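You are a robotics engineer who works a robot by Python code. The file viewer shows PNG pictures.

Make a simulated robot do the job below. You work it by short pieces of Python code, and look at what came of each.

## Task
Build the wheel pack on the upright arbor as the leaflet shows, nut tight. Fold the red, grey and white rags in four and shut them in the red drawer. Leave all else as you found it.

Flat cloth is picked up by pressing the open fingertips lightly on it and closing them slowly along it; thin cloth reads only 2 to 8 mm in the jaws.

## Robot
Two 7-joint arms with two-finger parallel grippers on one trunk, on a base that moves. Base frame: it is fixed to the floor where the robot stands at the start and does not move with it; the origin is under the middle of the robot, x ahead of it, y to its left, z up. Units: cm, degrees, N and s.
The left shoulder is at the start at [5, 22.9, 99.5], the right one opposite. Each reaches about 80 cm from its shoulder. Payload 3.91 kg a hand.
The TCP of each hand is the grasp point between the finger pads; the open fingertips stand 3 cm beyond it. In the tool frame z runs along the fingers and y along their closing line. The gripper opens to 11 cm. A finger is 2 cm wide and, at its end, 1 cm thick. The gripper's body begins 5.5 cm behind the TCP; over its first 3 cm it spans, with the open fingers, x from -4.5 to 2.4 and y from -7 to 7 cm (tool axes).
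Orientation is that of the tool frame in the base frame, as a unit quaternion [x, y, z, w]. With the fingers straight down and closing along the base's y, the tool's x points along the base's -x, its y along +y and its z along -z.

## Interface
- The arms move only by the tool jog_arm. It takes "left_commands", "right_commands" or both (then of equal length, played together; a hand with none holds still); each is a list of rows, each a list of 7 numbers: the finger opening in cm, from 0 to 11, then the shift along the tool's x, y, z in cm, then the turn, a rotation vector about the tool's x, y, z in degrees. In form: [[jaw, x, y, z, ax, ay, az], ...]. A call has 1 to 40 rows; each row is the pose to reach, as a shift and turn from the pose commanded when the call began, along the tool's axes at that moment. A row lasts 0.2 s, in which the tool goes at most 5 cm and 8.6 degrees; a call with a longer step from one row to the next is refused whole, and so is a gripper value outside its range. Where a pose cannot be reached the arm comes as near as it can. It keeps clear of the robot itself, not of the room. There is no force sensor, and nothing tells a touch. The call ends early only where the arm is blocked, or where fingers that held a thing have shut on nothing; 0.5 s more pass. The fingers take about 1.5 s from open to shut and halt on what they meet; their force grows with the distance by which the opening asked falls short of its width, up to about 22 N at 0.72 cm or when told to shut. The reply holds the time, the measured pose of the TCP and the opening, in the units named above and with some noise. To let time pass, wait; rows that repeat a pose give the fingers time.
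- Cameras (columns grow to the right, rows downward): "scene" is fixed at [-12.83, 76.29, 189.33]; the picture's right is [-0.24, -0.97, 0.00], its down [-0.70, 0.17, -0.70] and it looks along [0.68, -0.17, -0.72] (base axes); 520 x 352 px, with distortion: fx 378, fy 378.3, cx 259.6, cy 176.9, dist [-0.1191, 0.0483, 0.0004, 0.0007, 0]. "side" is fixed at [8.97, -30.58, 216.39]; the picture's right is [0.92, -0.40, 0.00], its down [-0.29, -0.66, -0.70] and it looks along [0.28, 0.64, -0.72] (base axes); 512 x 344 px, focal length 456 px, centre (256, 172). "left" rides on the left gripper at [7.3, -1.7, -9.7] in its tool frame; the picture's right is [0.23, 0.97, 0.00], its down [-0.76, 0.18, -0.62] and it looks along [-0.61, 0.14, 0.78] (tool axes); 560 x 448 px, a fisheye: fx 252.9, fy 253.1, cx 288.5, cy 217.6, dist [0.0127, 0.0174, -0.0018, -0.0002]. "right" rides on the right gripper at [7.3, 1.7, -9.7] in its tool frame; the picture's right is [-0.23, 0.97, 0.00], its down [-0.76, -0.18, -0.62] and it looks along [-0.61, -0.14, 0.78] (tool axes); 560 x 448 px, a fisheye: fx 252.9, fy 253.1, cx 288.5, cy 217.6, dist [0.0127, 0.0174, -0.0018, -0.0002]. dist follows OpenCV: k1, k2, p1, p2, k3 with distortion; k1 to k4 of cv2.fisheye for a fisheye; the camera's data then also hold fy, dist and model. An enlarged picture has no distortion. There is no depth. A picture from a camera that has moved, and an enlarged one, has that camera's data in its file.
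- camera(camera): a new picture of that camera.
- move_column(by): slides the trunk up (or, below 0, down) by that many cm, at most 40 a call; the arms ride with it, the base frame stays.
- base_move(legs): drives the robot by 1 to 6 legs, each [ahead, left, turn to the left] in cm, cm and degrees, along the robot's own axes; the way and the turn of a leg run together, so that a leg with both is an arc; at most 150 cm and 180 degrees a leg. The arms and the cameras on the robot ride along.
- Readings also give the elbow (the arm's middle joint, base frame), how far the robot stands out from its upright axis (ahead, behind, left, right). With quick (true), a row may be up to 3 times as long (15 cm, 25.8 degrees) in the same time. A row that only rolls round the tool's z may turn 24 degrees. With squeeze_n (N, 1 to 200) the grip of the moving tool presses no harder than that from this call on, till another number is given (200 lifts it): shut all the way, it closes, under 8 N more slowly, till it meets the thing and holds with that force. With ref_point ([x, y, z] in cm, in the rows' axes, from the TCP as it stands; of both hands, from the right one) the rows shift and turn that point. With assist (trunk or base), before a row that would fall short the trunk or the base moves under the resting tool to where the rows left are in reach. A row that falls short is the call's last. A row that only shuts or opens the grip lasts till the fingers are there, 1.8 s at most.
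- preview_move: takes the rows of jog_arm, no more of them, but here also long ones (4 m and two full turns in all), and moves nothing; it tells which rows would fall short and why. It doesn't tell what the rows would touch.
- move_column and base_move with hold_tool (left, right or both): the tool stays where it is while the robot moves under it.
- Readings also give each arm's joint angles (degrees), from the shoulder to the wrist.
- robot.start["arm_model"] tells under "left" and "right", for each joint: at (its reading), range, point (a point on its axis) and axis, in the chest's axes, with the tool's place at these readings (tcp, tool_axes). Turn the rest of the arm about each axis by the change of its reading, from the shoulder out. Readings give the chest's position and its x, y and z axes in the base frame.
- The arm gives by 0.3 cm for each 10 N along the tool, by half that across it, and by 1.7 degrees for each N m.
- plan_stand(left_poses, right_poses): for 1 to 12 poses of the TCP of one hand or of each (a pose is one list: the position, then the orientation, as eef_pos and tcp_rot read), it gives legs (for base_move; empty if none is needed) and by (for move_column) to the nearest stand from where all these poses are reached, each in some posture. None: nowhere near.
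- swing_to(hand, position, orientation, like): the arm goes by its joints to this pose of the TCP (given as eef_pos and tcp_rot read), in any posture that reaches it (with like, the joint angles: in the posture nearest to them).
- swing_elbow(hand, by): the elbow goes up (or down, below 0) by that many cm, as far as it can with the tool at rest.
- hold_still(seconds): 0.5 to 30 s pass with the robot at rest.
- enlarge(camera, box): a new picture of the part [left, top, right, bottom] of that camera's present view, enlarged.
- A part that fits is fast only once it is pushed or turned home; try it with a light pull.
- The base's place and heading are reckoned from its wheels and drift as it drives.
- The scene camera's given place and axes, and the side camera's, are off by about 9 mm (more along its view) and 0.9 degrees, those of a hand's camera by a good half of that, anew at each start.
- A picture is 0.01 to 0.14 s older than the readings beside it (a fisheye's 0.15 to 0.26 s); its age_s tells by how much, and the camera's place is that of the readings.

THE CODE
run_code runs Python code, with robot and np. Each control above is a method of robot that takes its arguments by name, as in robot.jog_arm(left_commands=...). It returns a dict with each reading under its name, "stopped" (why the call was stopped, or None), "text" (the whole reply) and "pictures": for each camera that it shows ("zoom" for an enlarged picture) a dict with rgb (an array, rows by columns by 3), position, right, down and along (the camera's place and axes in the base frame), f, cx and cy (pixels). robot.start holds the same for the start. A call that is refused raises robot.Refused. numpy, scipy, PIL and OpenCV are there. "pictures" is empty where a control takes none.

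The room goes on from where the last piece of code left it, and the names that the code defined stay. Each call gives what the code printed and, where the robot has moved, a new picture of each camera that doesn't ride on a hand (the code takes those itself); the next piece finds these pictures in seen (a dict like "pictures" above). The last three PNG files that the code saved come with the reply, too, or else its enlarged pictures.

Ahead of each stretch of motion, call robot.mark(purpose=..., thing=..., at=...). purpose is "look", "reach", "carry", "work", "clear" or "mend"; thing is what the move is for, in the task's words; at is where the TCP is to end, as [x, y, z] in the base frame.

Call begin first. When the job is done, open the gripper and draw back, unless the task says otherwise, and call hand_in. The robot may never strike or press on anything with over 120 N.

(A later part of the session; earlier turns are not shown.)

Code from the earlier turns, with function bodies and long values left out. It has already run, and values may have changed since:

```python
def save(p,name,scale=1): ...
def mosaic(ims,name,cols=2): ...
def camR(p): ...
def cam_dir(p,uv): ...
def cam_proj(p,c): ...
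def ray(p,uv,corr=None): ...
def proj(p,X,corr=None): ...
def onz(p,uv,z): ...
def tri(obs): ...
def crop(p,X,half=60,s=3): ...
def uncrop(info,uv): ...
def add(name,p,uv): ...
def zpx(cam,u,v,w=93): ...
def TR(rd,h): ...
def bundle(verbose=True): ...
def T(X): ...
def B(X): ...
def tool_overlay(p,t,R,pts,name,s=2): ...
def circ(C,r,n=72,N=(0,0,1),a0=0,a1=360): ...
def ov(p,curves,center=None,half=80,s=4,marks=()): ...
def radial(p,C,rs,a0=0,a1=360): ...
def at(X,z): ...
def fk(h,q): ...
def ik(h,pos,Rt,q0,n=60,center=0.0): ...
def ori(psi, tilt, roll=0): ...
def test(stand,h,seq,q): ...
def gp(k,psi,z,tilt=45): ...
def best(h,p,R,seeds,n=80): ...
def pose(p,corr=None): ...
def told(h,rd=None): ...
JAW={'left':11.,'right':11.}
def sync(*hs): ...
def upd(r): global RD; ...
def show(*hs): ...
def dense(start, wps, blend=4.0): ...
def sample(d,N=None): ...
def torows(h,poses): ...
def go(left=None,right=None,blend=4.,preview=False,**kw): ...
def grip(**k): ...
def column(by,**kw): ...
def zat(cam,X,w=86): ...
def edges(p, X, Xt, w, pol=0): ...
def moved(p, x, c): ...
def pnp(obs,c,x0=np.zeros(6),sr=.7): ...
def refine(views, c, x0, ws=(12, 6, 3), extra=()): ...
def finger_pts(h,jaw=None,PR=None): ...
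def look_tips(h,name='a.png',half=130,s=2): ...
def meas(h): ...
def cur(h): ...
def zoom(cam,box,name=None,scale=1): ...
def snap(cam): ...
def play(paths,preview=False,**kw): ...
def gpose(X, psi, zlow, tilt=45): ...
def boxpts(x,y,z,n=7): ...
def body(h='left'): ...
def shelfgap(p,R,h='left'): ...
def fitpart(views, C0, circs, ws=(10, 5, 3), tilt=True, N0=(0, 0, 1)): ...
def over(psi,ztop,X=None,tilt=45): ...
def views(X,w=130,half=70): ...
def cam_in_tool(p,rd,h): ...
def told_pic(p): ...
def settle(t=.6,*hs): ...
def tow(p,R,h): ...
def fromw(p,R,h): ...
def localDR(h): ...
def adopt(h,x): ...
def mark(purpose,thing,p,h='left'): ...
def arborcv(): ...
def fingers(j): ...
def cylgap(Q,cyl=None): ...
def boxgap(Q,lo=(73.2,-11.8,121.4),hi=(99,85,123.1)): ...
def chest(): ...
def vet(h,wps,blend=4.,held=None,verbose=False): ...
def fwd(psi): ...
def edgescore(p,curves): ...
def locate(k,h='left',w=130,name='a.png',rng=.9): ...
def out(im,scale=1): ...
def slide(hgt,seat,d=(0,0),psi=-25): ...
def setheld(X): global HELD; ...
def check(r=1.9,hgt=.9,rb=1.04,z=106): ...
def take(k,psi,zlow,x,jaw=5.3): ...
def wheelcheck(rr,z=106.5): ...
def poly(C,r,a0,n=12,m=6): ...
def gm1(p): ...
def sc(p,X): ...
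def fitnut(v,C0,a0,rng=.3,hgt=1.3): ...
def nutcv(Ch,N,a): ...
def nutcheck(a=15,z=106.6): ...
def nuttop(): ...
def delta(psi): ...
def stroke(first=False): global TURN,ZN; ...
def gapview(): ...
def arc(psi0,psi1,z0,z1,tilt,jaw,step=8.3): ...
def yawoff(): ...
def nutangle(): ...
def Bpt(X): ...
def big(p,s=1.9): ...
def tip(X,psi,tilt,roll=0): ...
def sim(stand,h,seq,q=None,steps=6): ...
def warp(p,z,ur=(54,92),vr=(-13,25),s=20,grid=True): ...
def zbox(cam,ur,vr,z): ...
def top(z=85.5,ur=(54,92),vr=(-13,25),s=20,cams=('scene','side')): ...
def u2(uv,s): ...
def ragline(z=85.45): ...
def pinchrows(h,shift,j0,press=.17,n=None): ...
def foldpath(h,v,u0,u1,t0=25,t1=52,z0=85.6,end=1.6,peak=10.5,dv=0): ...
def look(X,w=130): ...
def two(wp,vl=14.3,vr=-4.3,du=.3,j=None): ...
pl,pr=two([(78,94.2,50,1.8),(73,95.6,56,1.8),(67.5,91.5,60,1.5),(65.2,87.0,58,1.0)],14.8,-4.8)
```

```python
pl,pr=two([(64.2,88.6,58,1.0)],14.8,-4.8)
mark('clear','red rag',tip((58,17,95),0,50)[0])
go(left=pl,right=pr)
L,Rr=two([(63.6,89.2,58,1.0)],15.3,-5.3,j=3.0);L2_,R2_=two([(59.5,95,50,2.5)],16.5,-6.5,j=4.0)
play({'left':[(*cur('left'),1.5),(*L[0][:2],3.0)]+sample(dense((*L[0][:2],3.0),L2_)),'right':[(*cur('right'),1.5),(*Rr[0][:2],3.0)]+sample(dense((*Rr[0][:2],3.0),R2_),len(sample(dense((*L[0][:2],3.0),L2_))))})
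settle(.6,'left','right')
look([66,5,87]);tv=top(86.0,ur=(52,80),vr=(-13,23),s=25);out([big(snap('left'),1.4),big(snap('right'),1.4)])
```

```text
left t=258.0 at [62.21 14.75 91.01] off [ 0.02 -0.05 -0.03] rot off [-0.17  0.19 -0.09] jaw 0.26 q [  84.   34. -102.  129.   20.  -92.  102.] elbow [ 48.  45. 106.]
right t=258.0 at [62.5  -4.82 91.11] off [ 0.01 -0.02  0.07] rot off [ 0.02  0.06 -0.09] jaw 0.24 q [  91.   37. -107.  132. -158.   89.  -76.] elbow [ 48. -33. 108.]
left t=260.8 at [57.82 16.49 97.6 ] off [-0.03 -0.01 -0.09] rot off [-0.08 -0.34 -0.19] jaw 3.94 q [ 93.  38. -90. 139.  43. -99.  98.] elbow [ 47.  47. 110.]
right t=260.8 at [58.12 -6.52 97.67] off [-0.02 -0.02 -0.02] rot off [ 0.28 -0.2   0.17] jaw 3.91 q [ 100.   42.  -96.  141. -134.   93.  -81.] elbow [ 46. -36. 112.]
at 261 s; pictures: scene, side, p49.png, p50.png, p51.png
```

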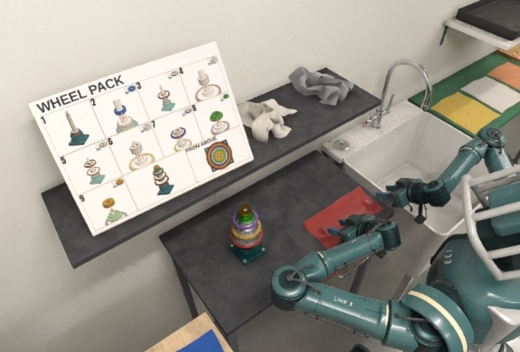

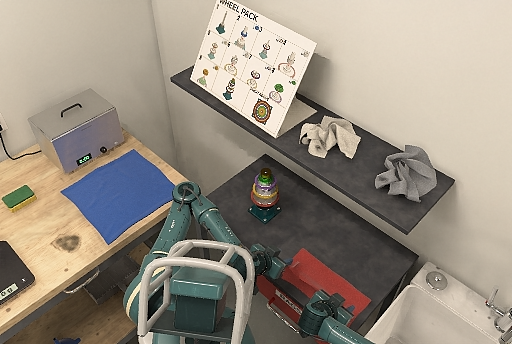

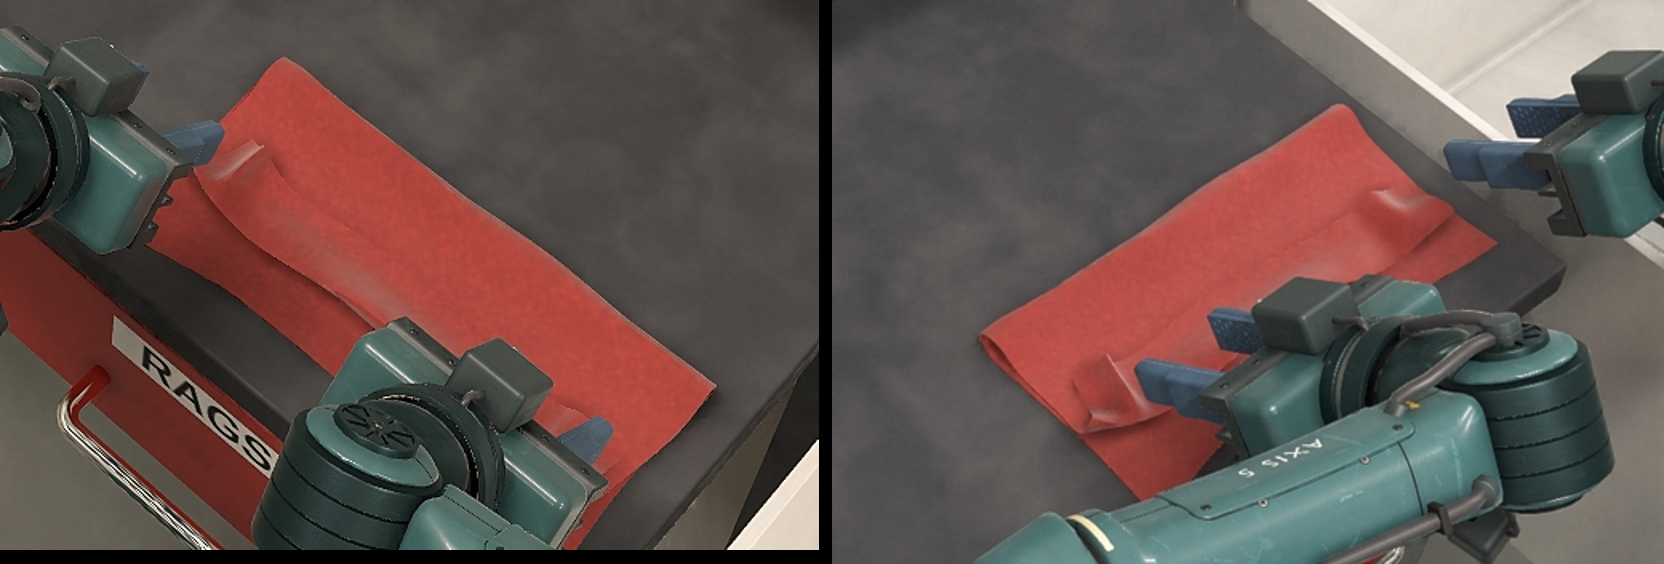

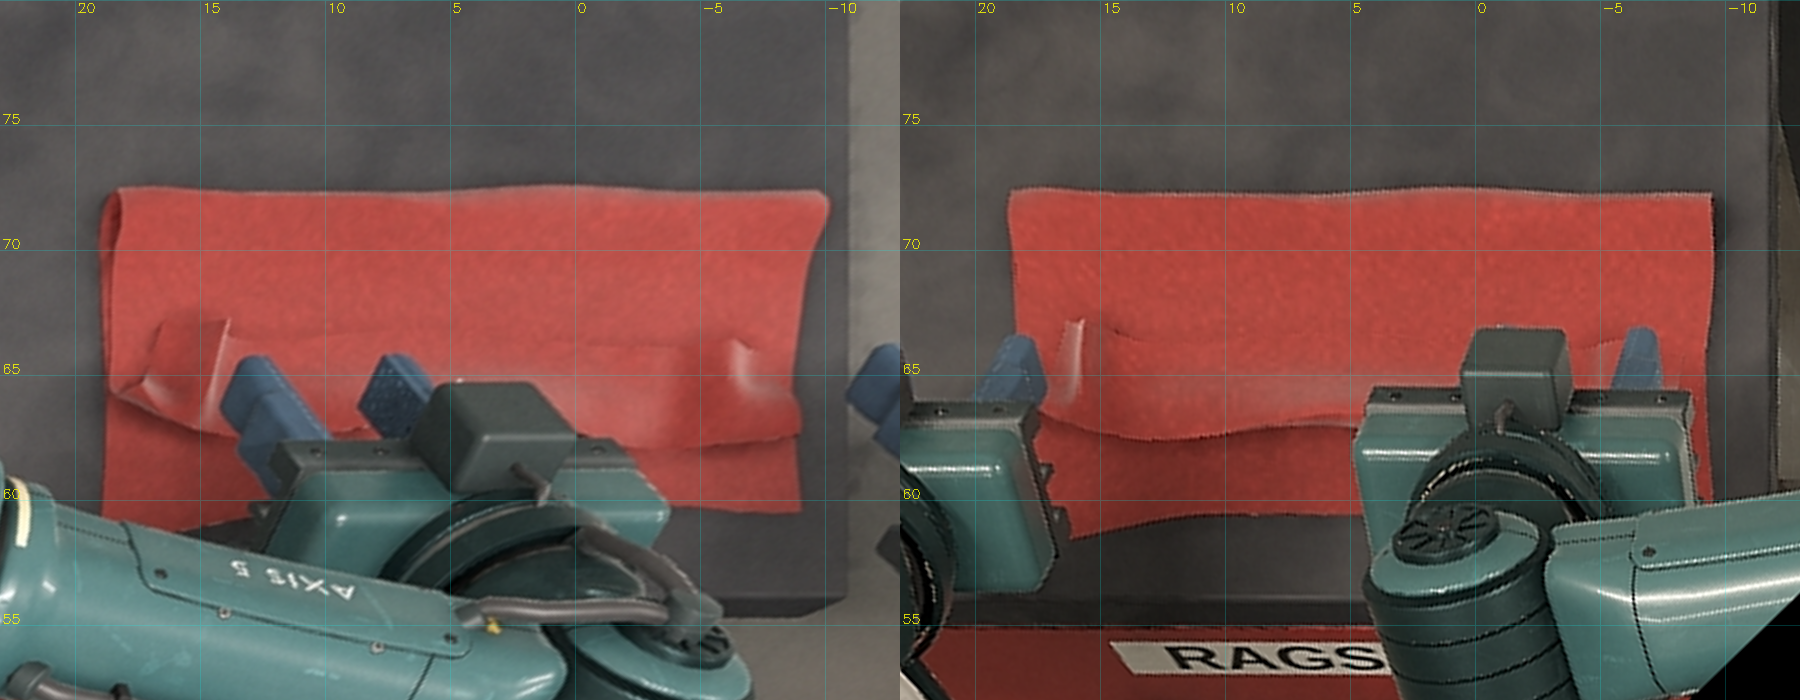

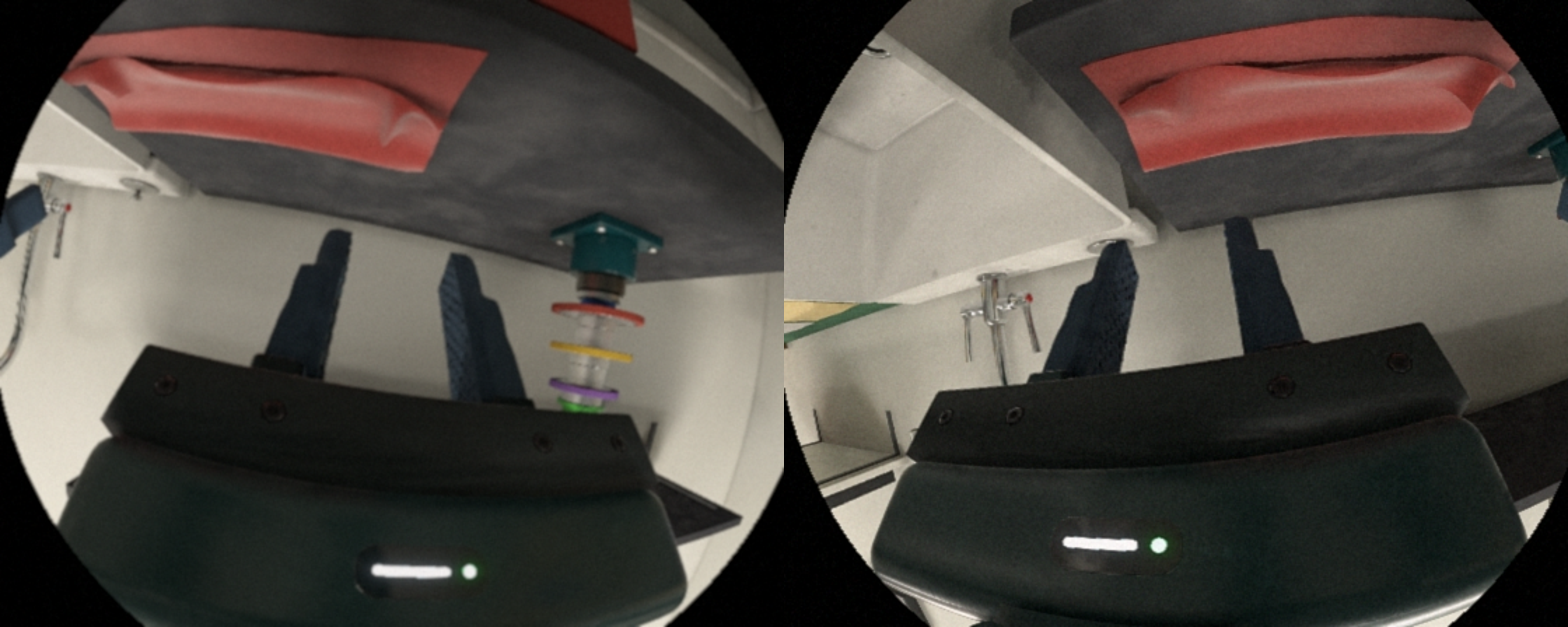

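```python
ZC={'left':85.59,'right':85.66}   # tip height at contact on one layer
PL=np.array([71.3,15.6,0]);PR=np.array([71.3,-5.7,0]);JAW.update(left=4.,right=4.)
gl=tip(at(PL,ZC['left']-.05),0,30);gr=tip(at(PR,ZC['right']-.05),0,30)
mark('mend','red rag',gl[0])
go(left=[(gl[0]+[-1,0,4],gl[1],3.6,3.5),(gl[0]+[0,0,1],gl[1],3.6,1.2),(gl[0],gl[1],3.6,.4)],right=[(gr[0]+[-1,0,4],gr[1],3.6,3.5),(gr[0]+[0,0,1],gr[1],3.6,1.2),(gr[0],gr[1],3.6,.4)],blend=2)
out([zat('left',at(PL,86),230),zat('right',at(PR,86),230)])
```

```text
left t=263.4 at [70.66 15.62 88.62] off [-0.    0.02 -0.02] rot off [-0.07 -0.36 -0.  ] jaw 3.62 q [ 85.  31. -90. 100.  56. -78.  74.] elbow [ 48.  44. 106.]
right t=263.4 at [70.66 -5.64 88.81] off [-0.    0.06  0.1 ] rot off [ 0.11 -0.05 -0.18] jaw 3.62 q [  92.   34.  -98.  102. -119.   73. -105.] elbow [ 48. -32. 109.]
at 263 s; pictures: scene, side, p52.png
```

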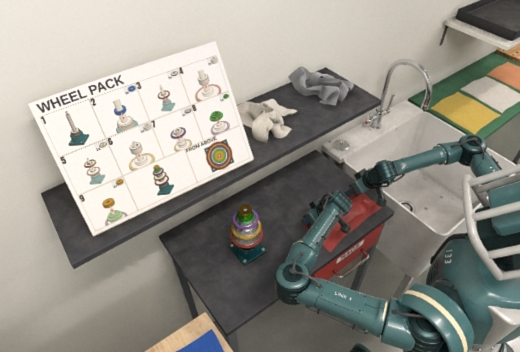

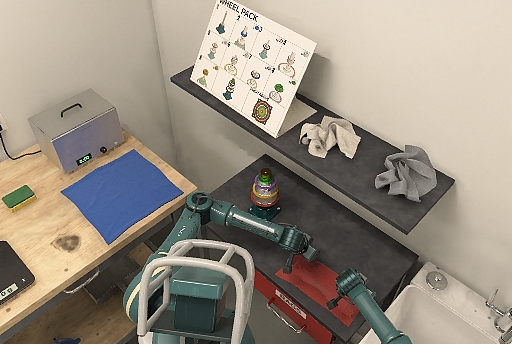

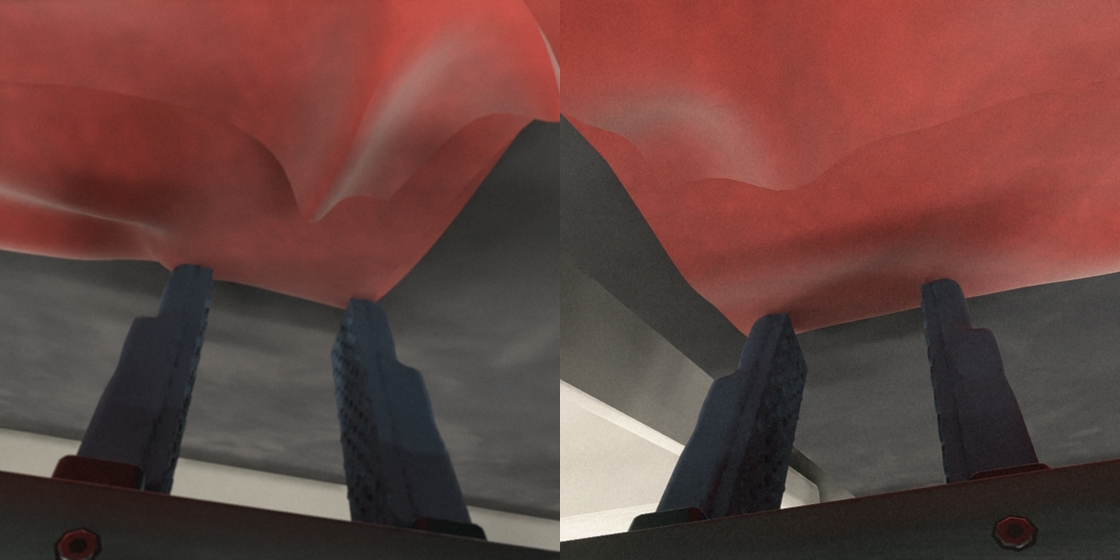

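```python
play({'left':pinchrows('left',(0,-1.4),3.6,press=.2,n=9),'right':pinchrows('right',(0,1.4),3.6,press=.17,n=9)});show('left','right')
out([zat('left',at(PL,86),230),zat('right',at(PR,86),230)])
```

```text
left t=265.6 at [70.66 14.16 88.58] off [-0.01 -0.04  0.16] rot off [ 0.12 -0.52  0.05] jaw 0.22 q [ 85.  28. -90.  99.  56. -79.  75.] elbow [ 49.  43. 106.]
right t=265.6 at [70.66 -4.37 88.81] off [-0.01 -0.07  0.17] rot off [-0.02 -0.14 -0.22] jaw 0.19 q [  92.   32.  -98.  102. -119.   74. -104.] elbow [ 49. -31. 109.]
at 266 s; pictures: scene, side, p53.png
```

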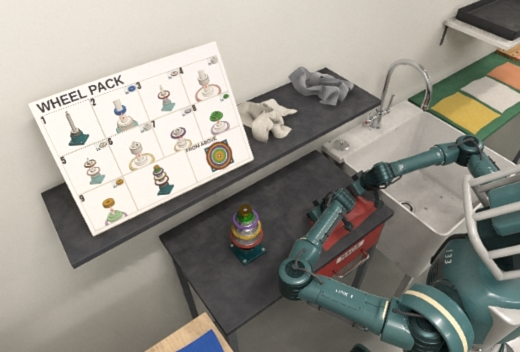

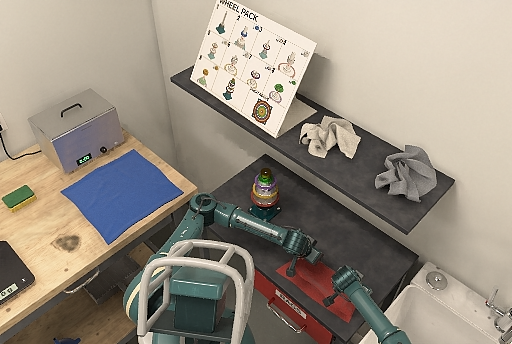

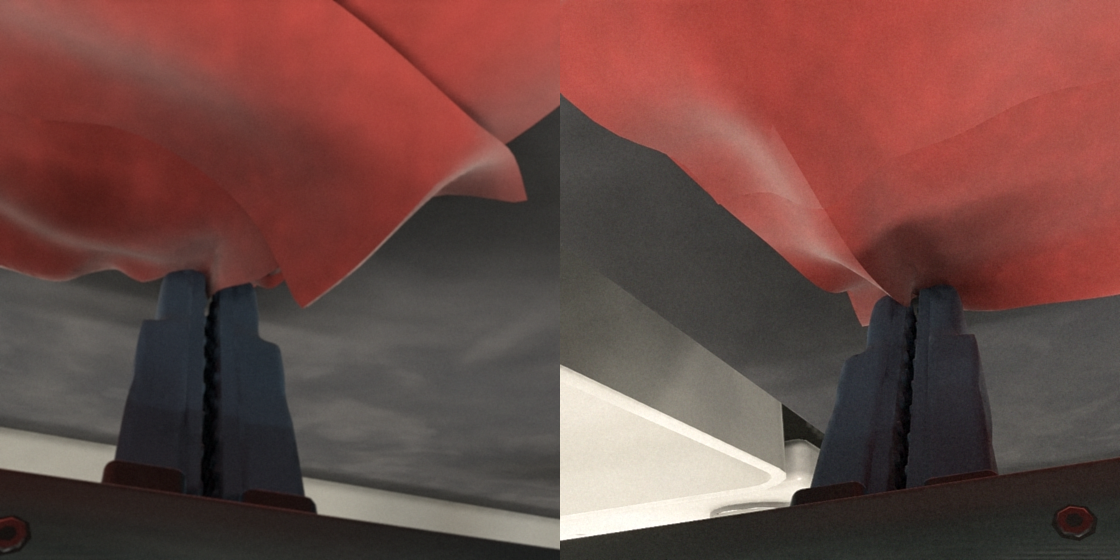

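```python
pl,pr=two([(70,88.5,32,1.2),(67.5,92,38,1.5)],14.2,-4.3,du=0)
go(left=pl,right=pr,blend=2)
look([66,5,88]);out([big(snap('left'),1.4),big(snap('right'),1.4)])
```

```text
left t=267.6 at [66.45 14.16 94.91] off [ 0.01 -0.04 -0.07] rot off [-0.01 -0.09 -0.09] jaw 0.22 q [ 90.  32. -88. 114.  53. -87.  83.] elbow [ 48.  44. 109.]
right t=267.6 at [66.46 -4.28 95.05] off [0.02 0.02 0.07] rot off [ 0.12  0.26 -0.07] jaw 0.19 q [  98.   36.  -96.  116. -122.   81.  -95.] elbow [ 48. -33. 112.]
at 268 s; pictures: scene, side, p54.png, p55.png
```

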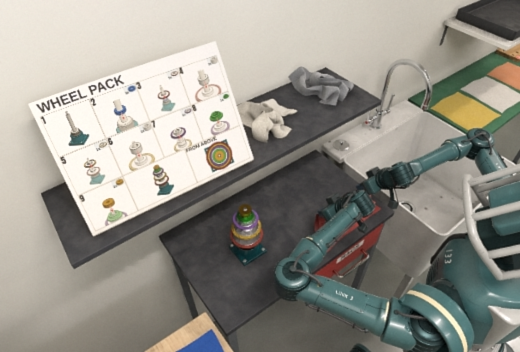

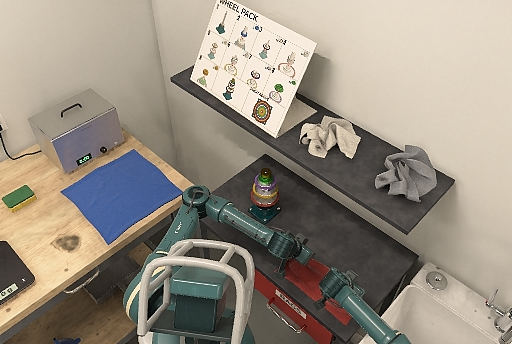

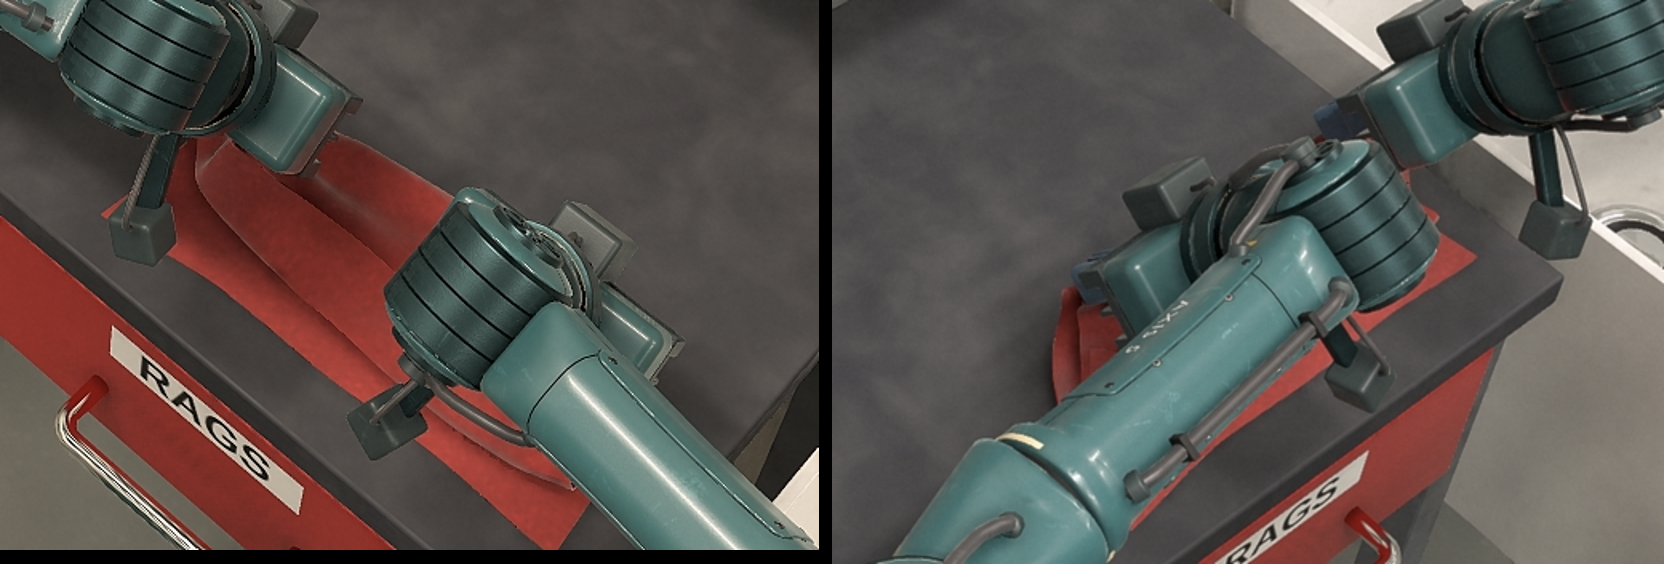

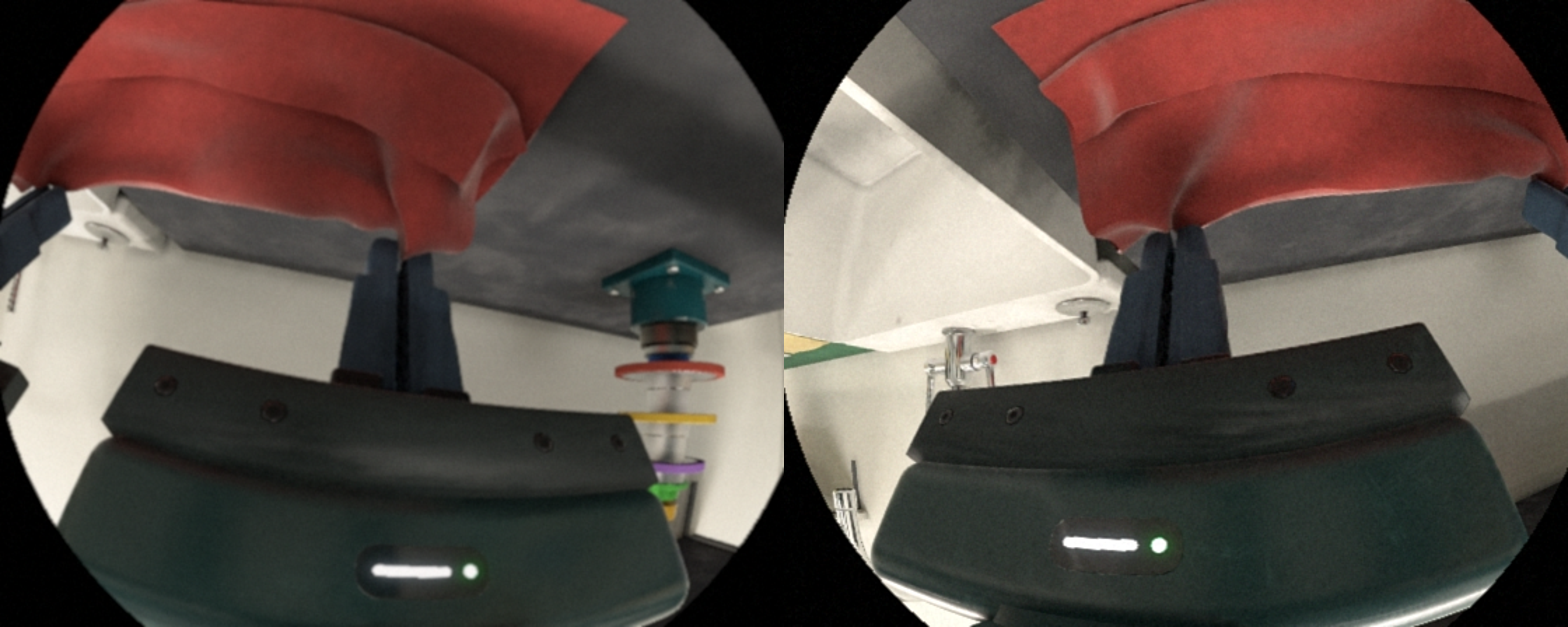

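```python
pl,pr=two([(64,96,44,2),(62.0,98.8,46,1.8)],14.4,-4.5,du=0)
vet('right',pr,2);go(left=pl,right=pr,blend=2);settle(.6,'left','right')
look([64,5,90]);out([big(snap('left'),1.4),big(snap('right'),1.4)])
```

```text
6 rows; least gaps: hand-shelf, hand-arbor, fingers-arbor, part-arbor, arm-shelf, arm-arbor, hand-table, ik [17.61 35.09 37.85 99.   17.84 41.34 11.04 -0.02] end q [ 105.   38.  -91.  131. -121.   91.  -87.]
left t=269.6 at [ 60.52  14.43 101.55] off [-0.01  0.03 -0.05] rot off [ 0.07 -0.06  0.12] jaw 0.22 q [ 97.  33. -84. 128.  55. -98.  92.] elbow [ 48.  45. 112.]
right t=269.6 at [ 60.51  -4.56 101.6 ] off [-0.02 -0.06 -0.  ] rot off [ 0.22 -0.06 -0.11] jaw 0.19 q [ 106.   38.  -91.  131. -121.   91.  -86.] elbow [ 46. -34. 115.]
left t=270.3 at [ 60.54  14.41 101.55] off [ 0.    0.01 -0.05] rot off [ 0.07 -0.06  0.12] jaw 0.22 q [ 97.  33. -84. 128.  55. -98.  92.] elbow [ 48.  45. 112.]
right t=270.3 at [ 60.54  -4.56 101.58] off [ 0.   -0.06 -0.02] rot off [ 0.22 -0.06 -0.11] jaw 0.19 q [ 106.   38.  -91.  131. -121.   91.  -86.] elbow [ 46. -34. 115.]
at 271 s; pictures: scene, side, p56.png, p57.png
```

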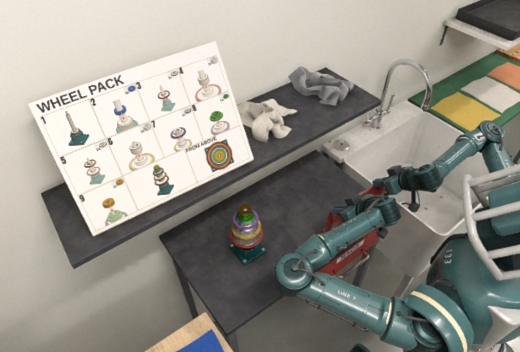

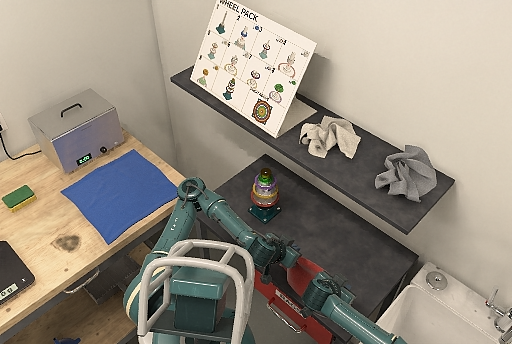

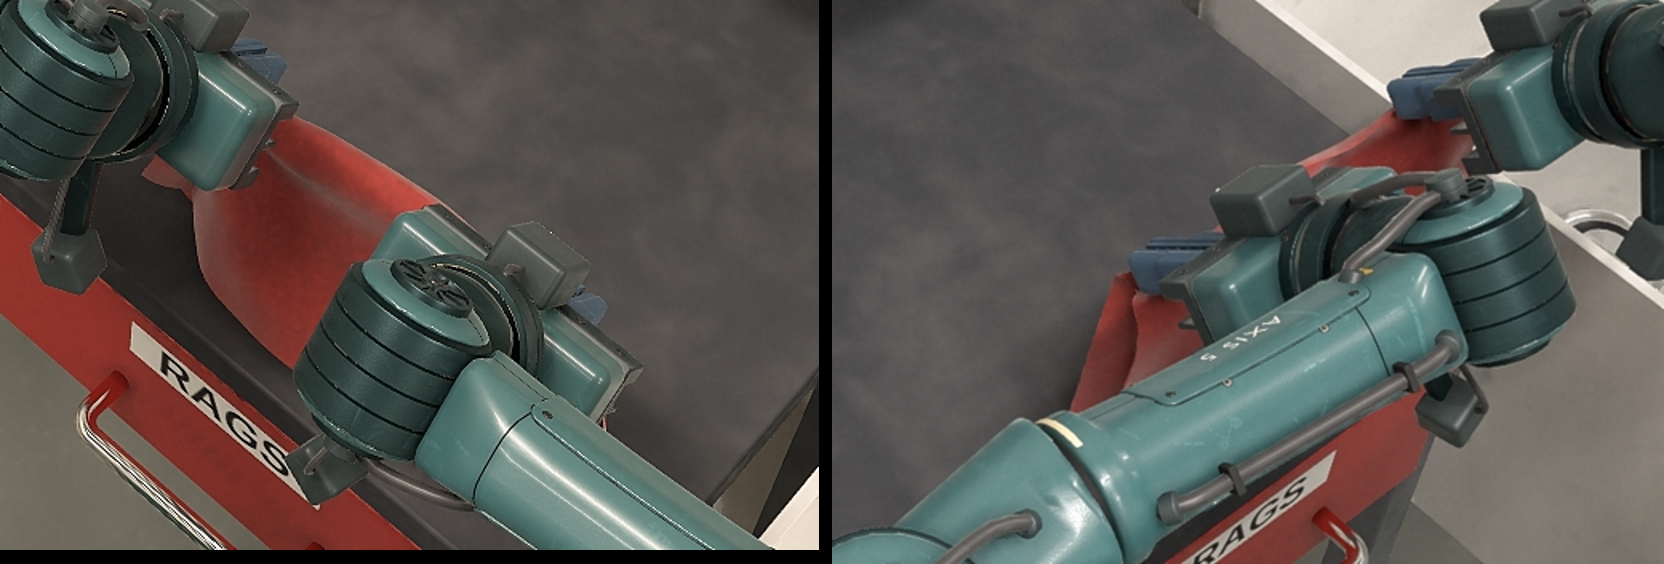

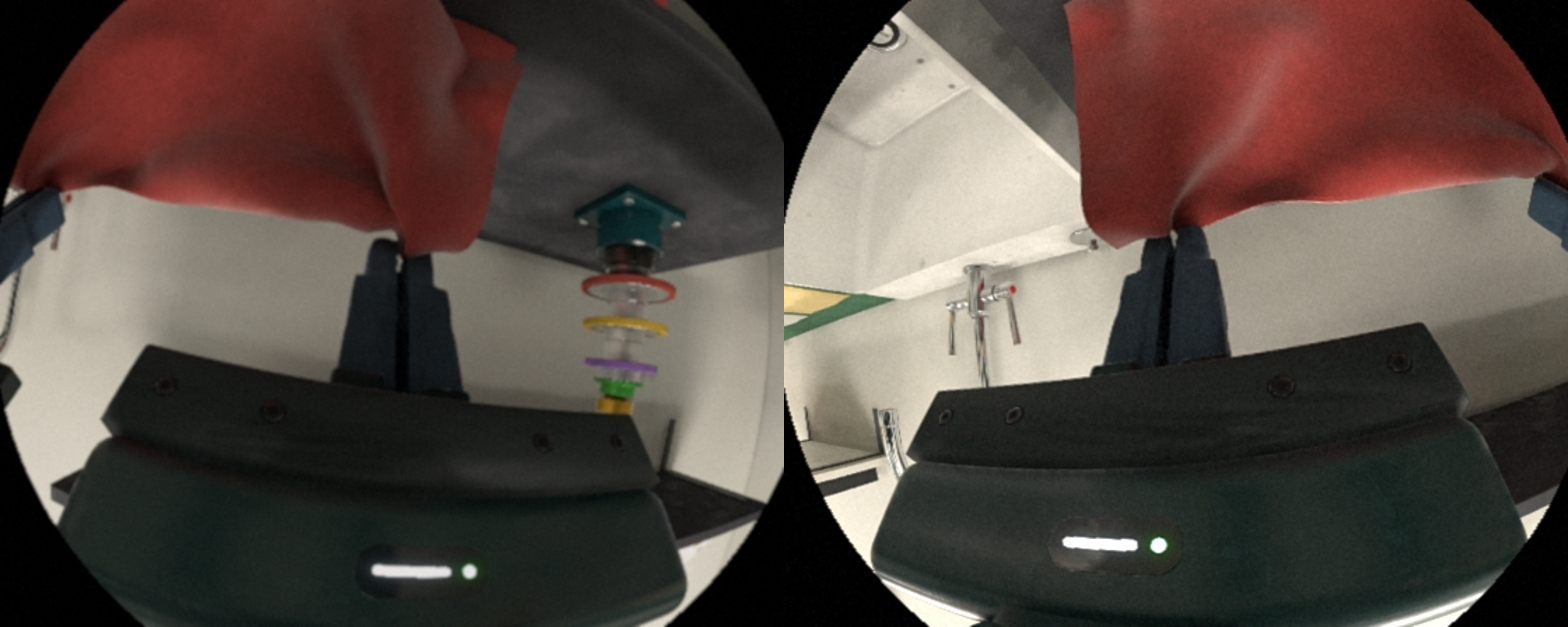

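```python
pl,pr=two([(65.5,96.6,42,1.6),(70,90.5,35,1.5),(71.6,87,31,1.0),(71.8,85.85,30,.5)],14.3,-4.4,du=0)
mark('carry','red rag',pl[-1][0]);go(left=pl,right=pr,blend=2)
tv=top(85.7,ur=(52,80),vr=(-13,23),s=25);out([big(snap('left'),1.4),big(snap('right'),1.4)])
```

```text
left t=274.4 at [71.17 14.22 88.87] off [ 0.   -0.08 -0.08] rot off [ 0.22 -0.05  0.05] jaw 0.22 q [ 86.  28. -91.  98.  57. -79.  74.] elbow [ 49.  43. 106.]
right t=274.4 at [71.14 -4.37 88.97] off [-0.03  0.03  0.02] rot off [ 0.05 -0.07  0.06] jaw 0.19 q [  92.   32.  -97.  101. -119.   74. -105.] elbow [ 49. -31. 109.]
at 274 s; pictures: scene, side, p58.png, p59.png
```

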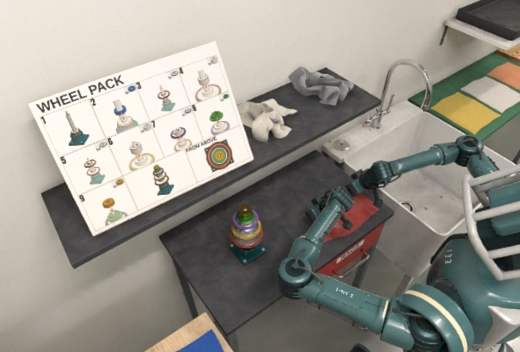

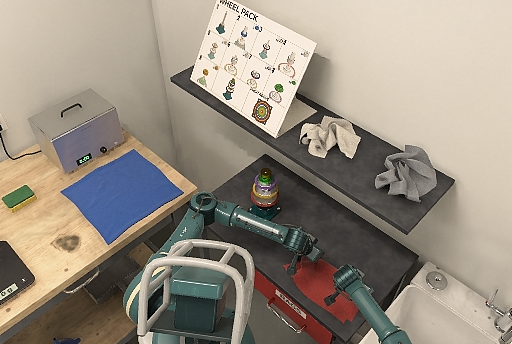

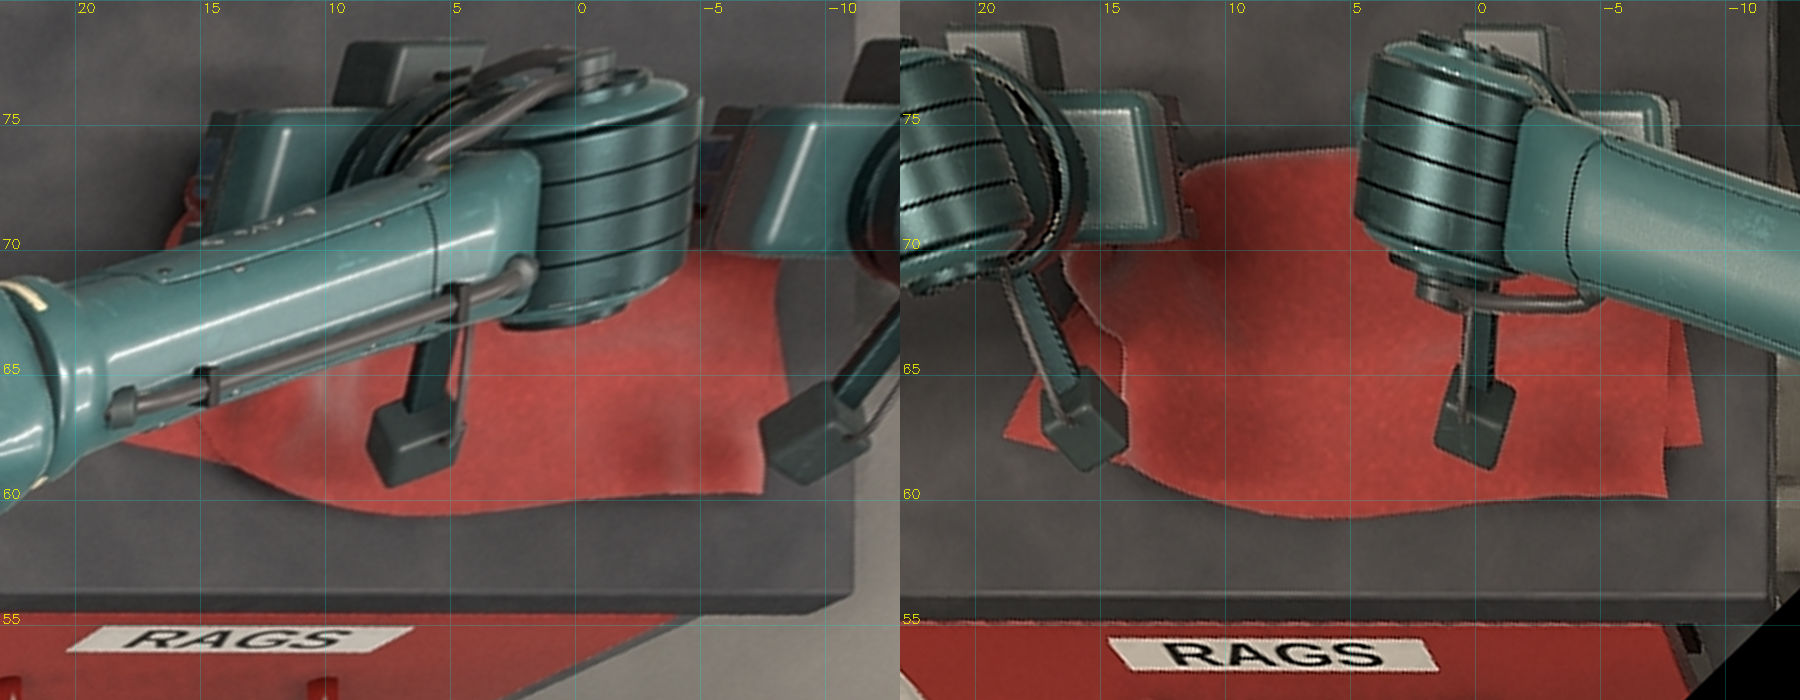

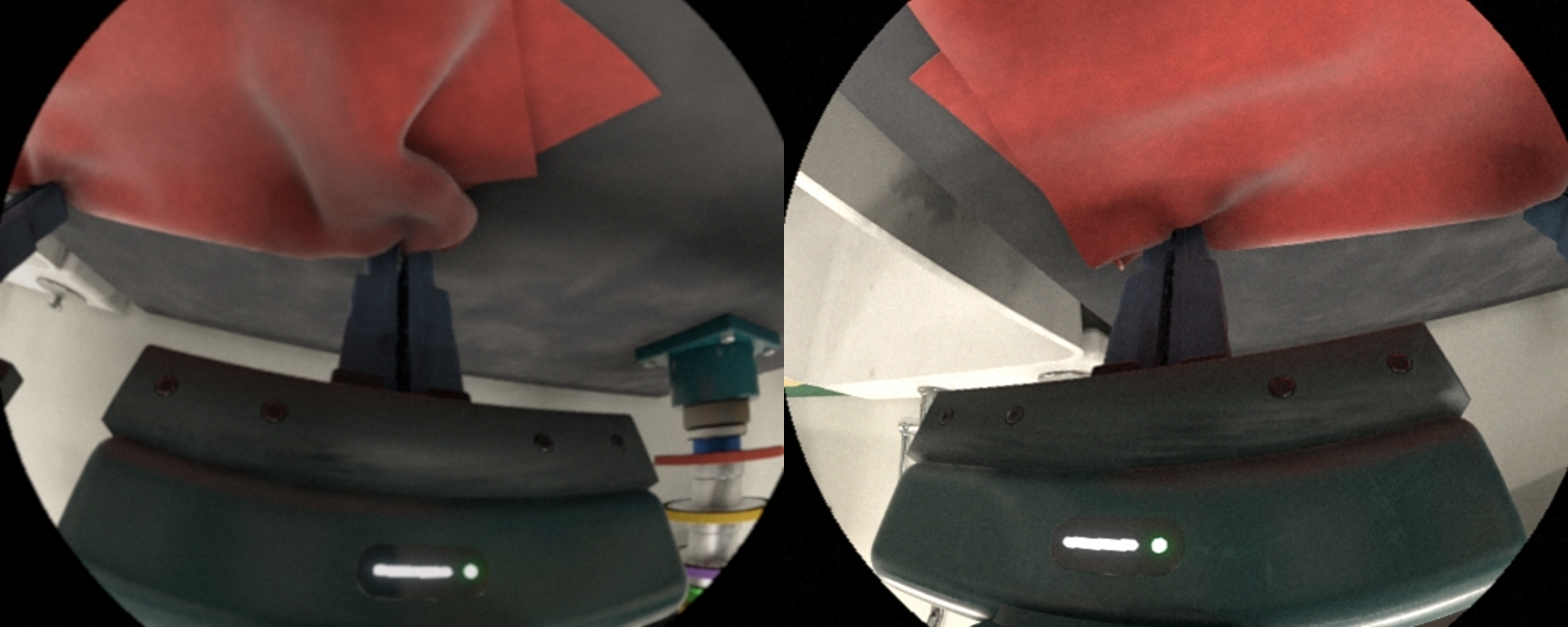

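```python
pl,pr=two([(68,94,34,2.5),(61,103,36,2.5),(54.5,102,32,2.2),(54,95,30,2.0)],14.5,-4.6,du=0)
vet('left',pl,3);vet('right',pr,3)
mark('mend','red rag',tip((71.5,14.5,86),0,30)[0]);go(left=pl,right=pr,blend=3)
out([big(zat('side',[55,5,88],130),1.6),big(zat('scene',[55,5,88],130),1.6)]);out([big(snap('left'),1.4),big(snap('right'),1.4)])
```

```text
16 rows; least gaps: hand-shelf, hand-arbor, fingers-arbor, part-arbor, arm-shelf, arm-arbor, hand-table, ik [13.84 14.89 18.96 99.   14.11 15.24  7.26 -0.02] end q [  96.   33.  -82.  134.   72. -100.   99.]
16 rows; least gaps: hand-shelf, hand-arbor, fingers-arbor, part-arbor, arm-shelf, arm-arbor, hand-table, ik [13.84 33.2  37.65 99.   14.12 38.02  7.26 -0.02] end q [ 104.   38.  -89.  137. -105.   93.  -81.]
left t=278.0 at [53.33 14.48 98.02] off [-0.04 -0.02 -0.08] rot off [ 0.14 -0.04 -0.08] jaw 0.22 q [ 99.  33. -86. 134.  73. -98. 100.] elbow [ 48.  45. 113.]
right t=278.0 at [53.36 -4.6  98.07] off [-0.    0.   -0.03] rot off [ 0.3  -0.09 -0.01] jaw 0.19 q [ 105.   38.  -89.  137. -105.   93.  -81.] elbow [ 46. -34. 115.]
at 279 s; pictures: scene, side, p60.png, p61.png
```

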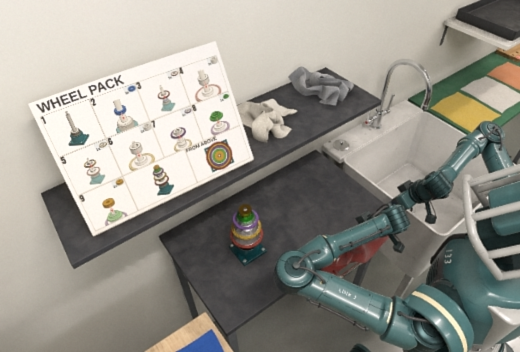

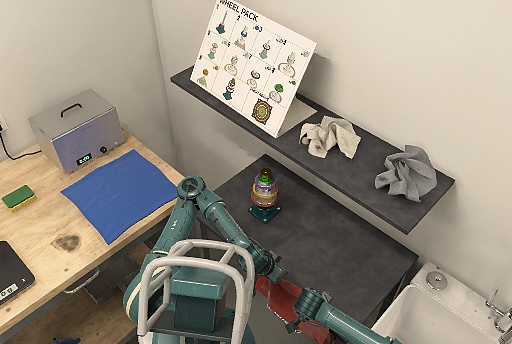

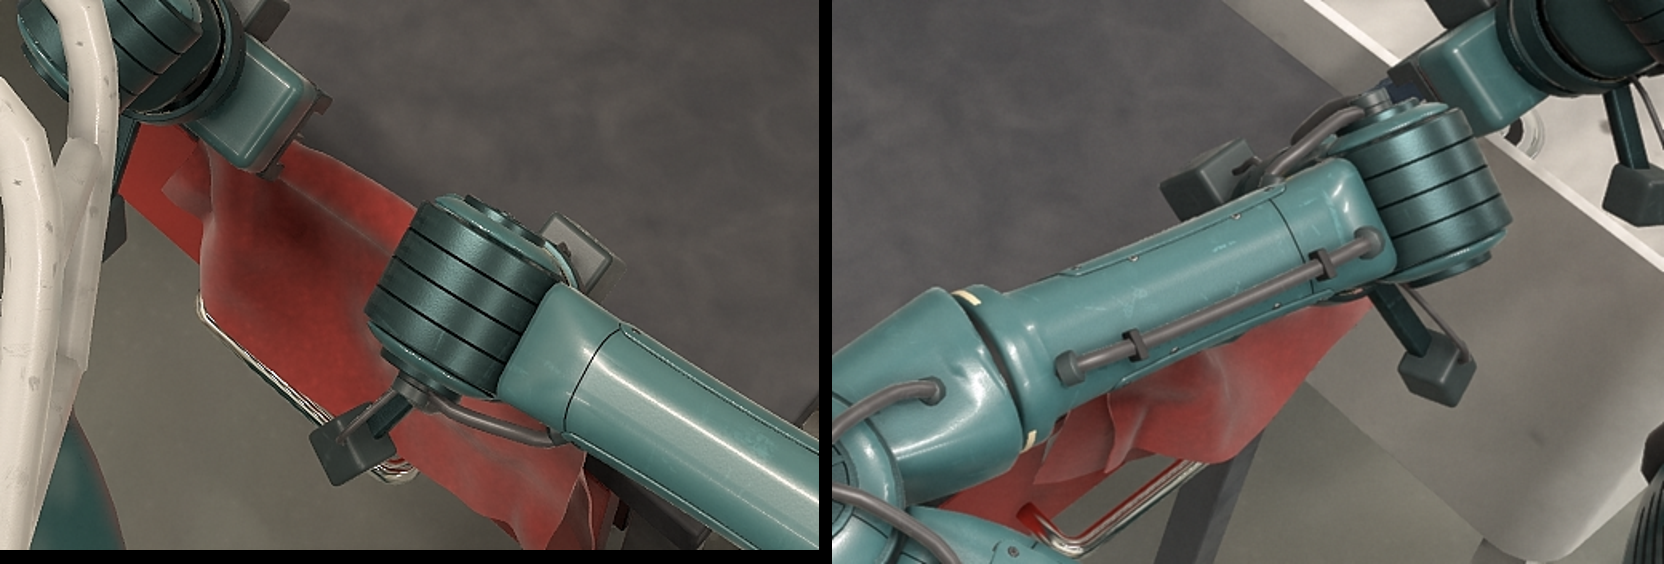

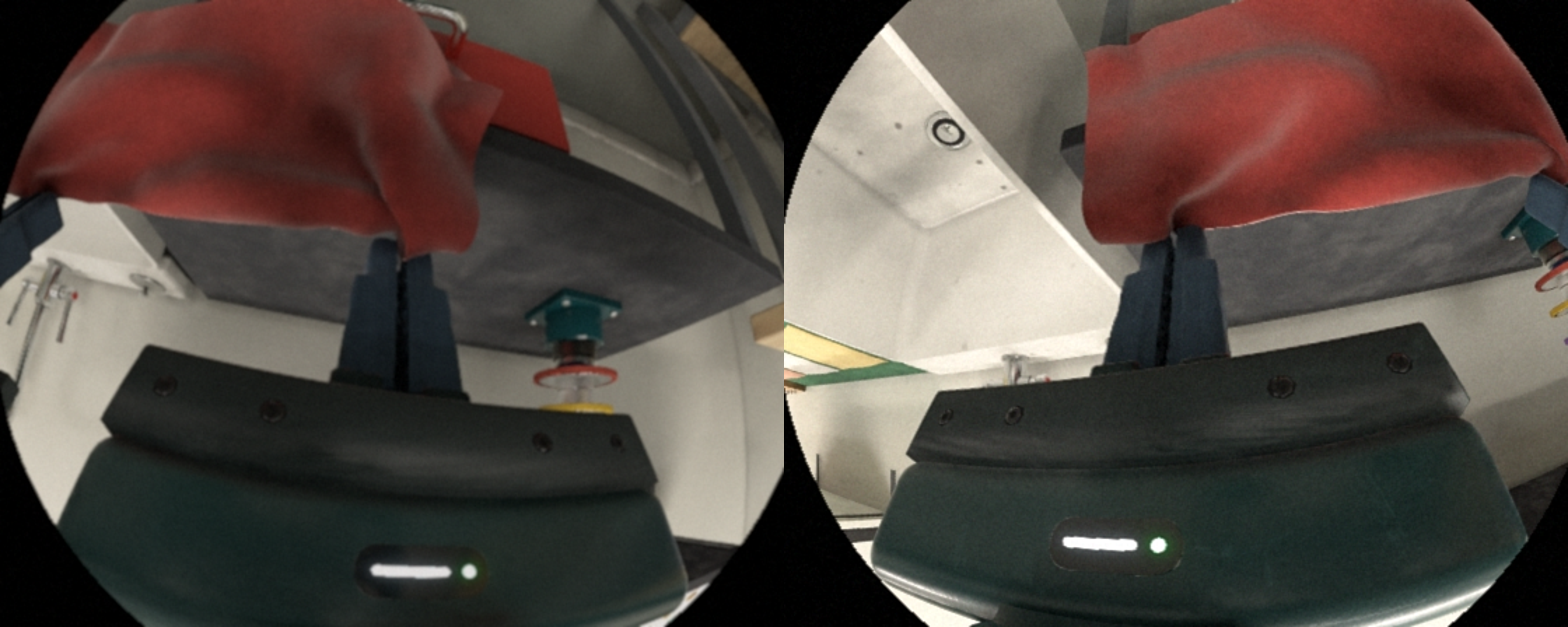

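```python
pl,pr=two([(55,88.5,30,2.0),(59,86.6,30,1.6),(70,86.3,30,1.6),(71.5,85.75,30,.6)],14.5,-4.6,du=0)
go(left=pl,right=pr,blend=2)
def spreadrows(h,shift,j1,z,n=8):
    p,R=cur(h);return [(np.r_[p[:2]+(k/n)*np.array(shift[:2]),z],R,.3+(j1-.3)*k/n) for k in range(1,n+1)]
zl=tip((0,0,ZC['left']-.12),0,30)[0][2];zr=tip((0,0,ZC['right']-.03),0,30)[0][2]
mark('clear','red rag',cur('left')[0]+[0,2,6])
play({'left':spreadrows('left',(0,1.9),4.2,zl),'right':spreadrows('right',(0,-1.9),4.2,zr)});show('left','right')
out([big(snap('left'),1.4),big(snap('right'),1.4)])
```

```text
left t=282.5 at [70.89 14.52 88.81] off [ 0.02  0.02 -0.04] rot off [-0.15 -0.2  -0.05] jaw 0.22 q [ 89.  29. -95.  99.  59. -76.  76.] elbow [ 49.  43. 108.]
right t=282.5 at [70.89 -4.6  88.9 ] off [0.02 0.   0.05] rot off [ 0.09 -0.16 -0.19] jaw 0.17 q [  93.   32.  -99.  101. -119.   73. -104.] elbow [ 49. -31. 110.]
left t=284.4 at [70.9  16.37 88.6 ] off [ 0.03 -0.03  0.03] rot off [ 0.2  -0.42 -0.16] jaw 4.2 q [ 88.  32. -95. 100.  58. -75.  75.] elbow [ 48.  44. 108.]
right t=284.4 at [70.83 -6.42 88.79] off [-0.03  0.08  0.06] rot off [ 0.14 -0.31 -0.03] jaw 4.18 q [  93.   35. -100.  103. -119.   72. -105.] elbow [ 48. -32. 109.]
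at 284 s; pictures: scene, side, p62.png
```

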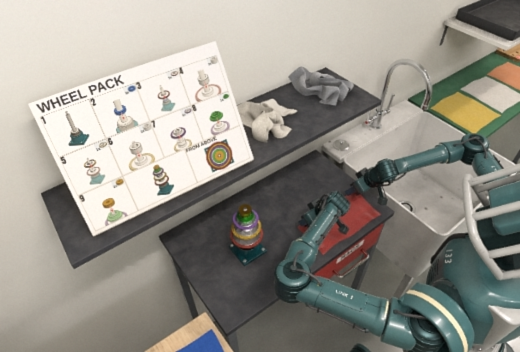

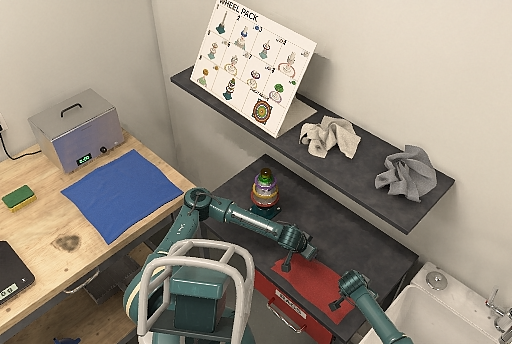

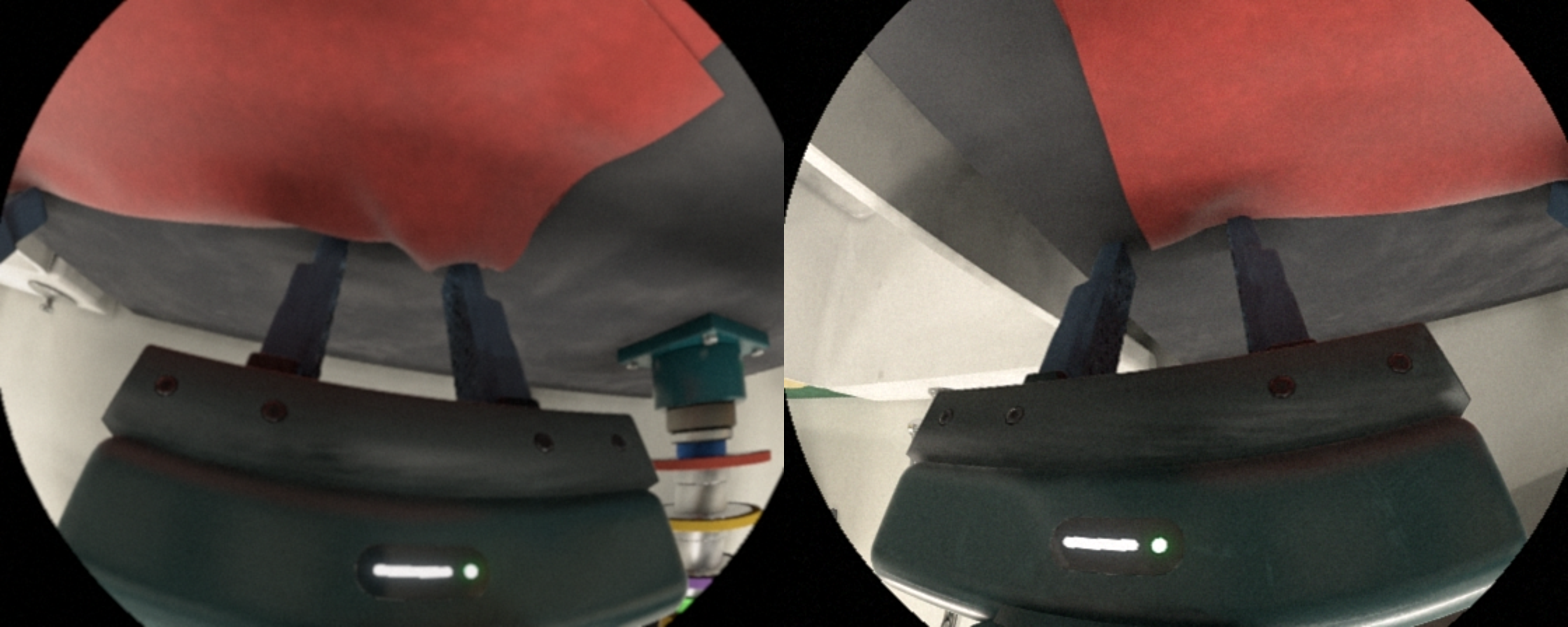

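```python
import inspect
show('left');show('right')
```

```text
left t=284.4 at [70.9  16.37 88.6 ] off [ 0.03 -0.03  0.03] rot off [ 0.2  -0.42 -0.16] jaw 4.2 q [ 88.  32. -95. 100.  58. -75.  75.] elbow [ 48.  44. 108.]
right t=284.4 at [70.83 -6.42 88.79] off [-0.03  0.08  0.06] rot off [ 0.14 -0.31 -0.03] jaw 4.18 q [  93.   35. -100.  103. -119.   72. -105.] elbow [ 48. -32. 109.]
at 284 s; pictures: none, as the robot has not moved
```

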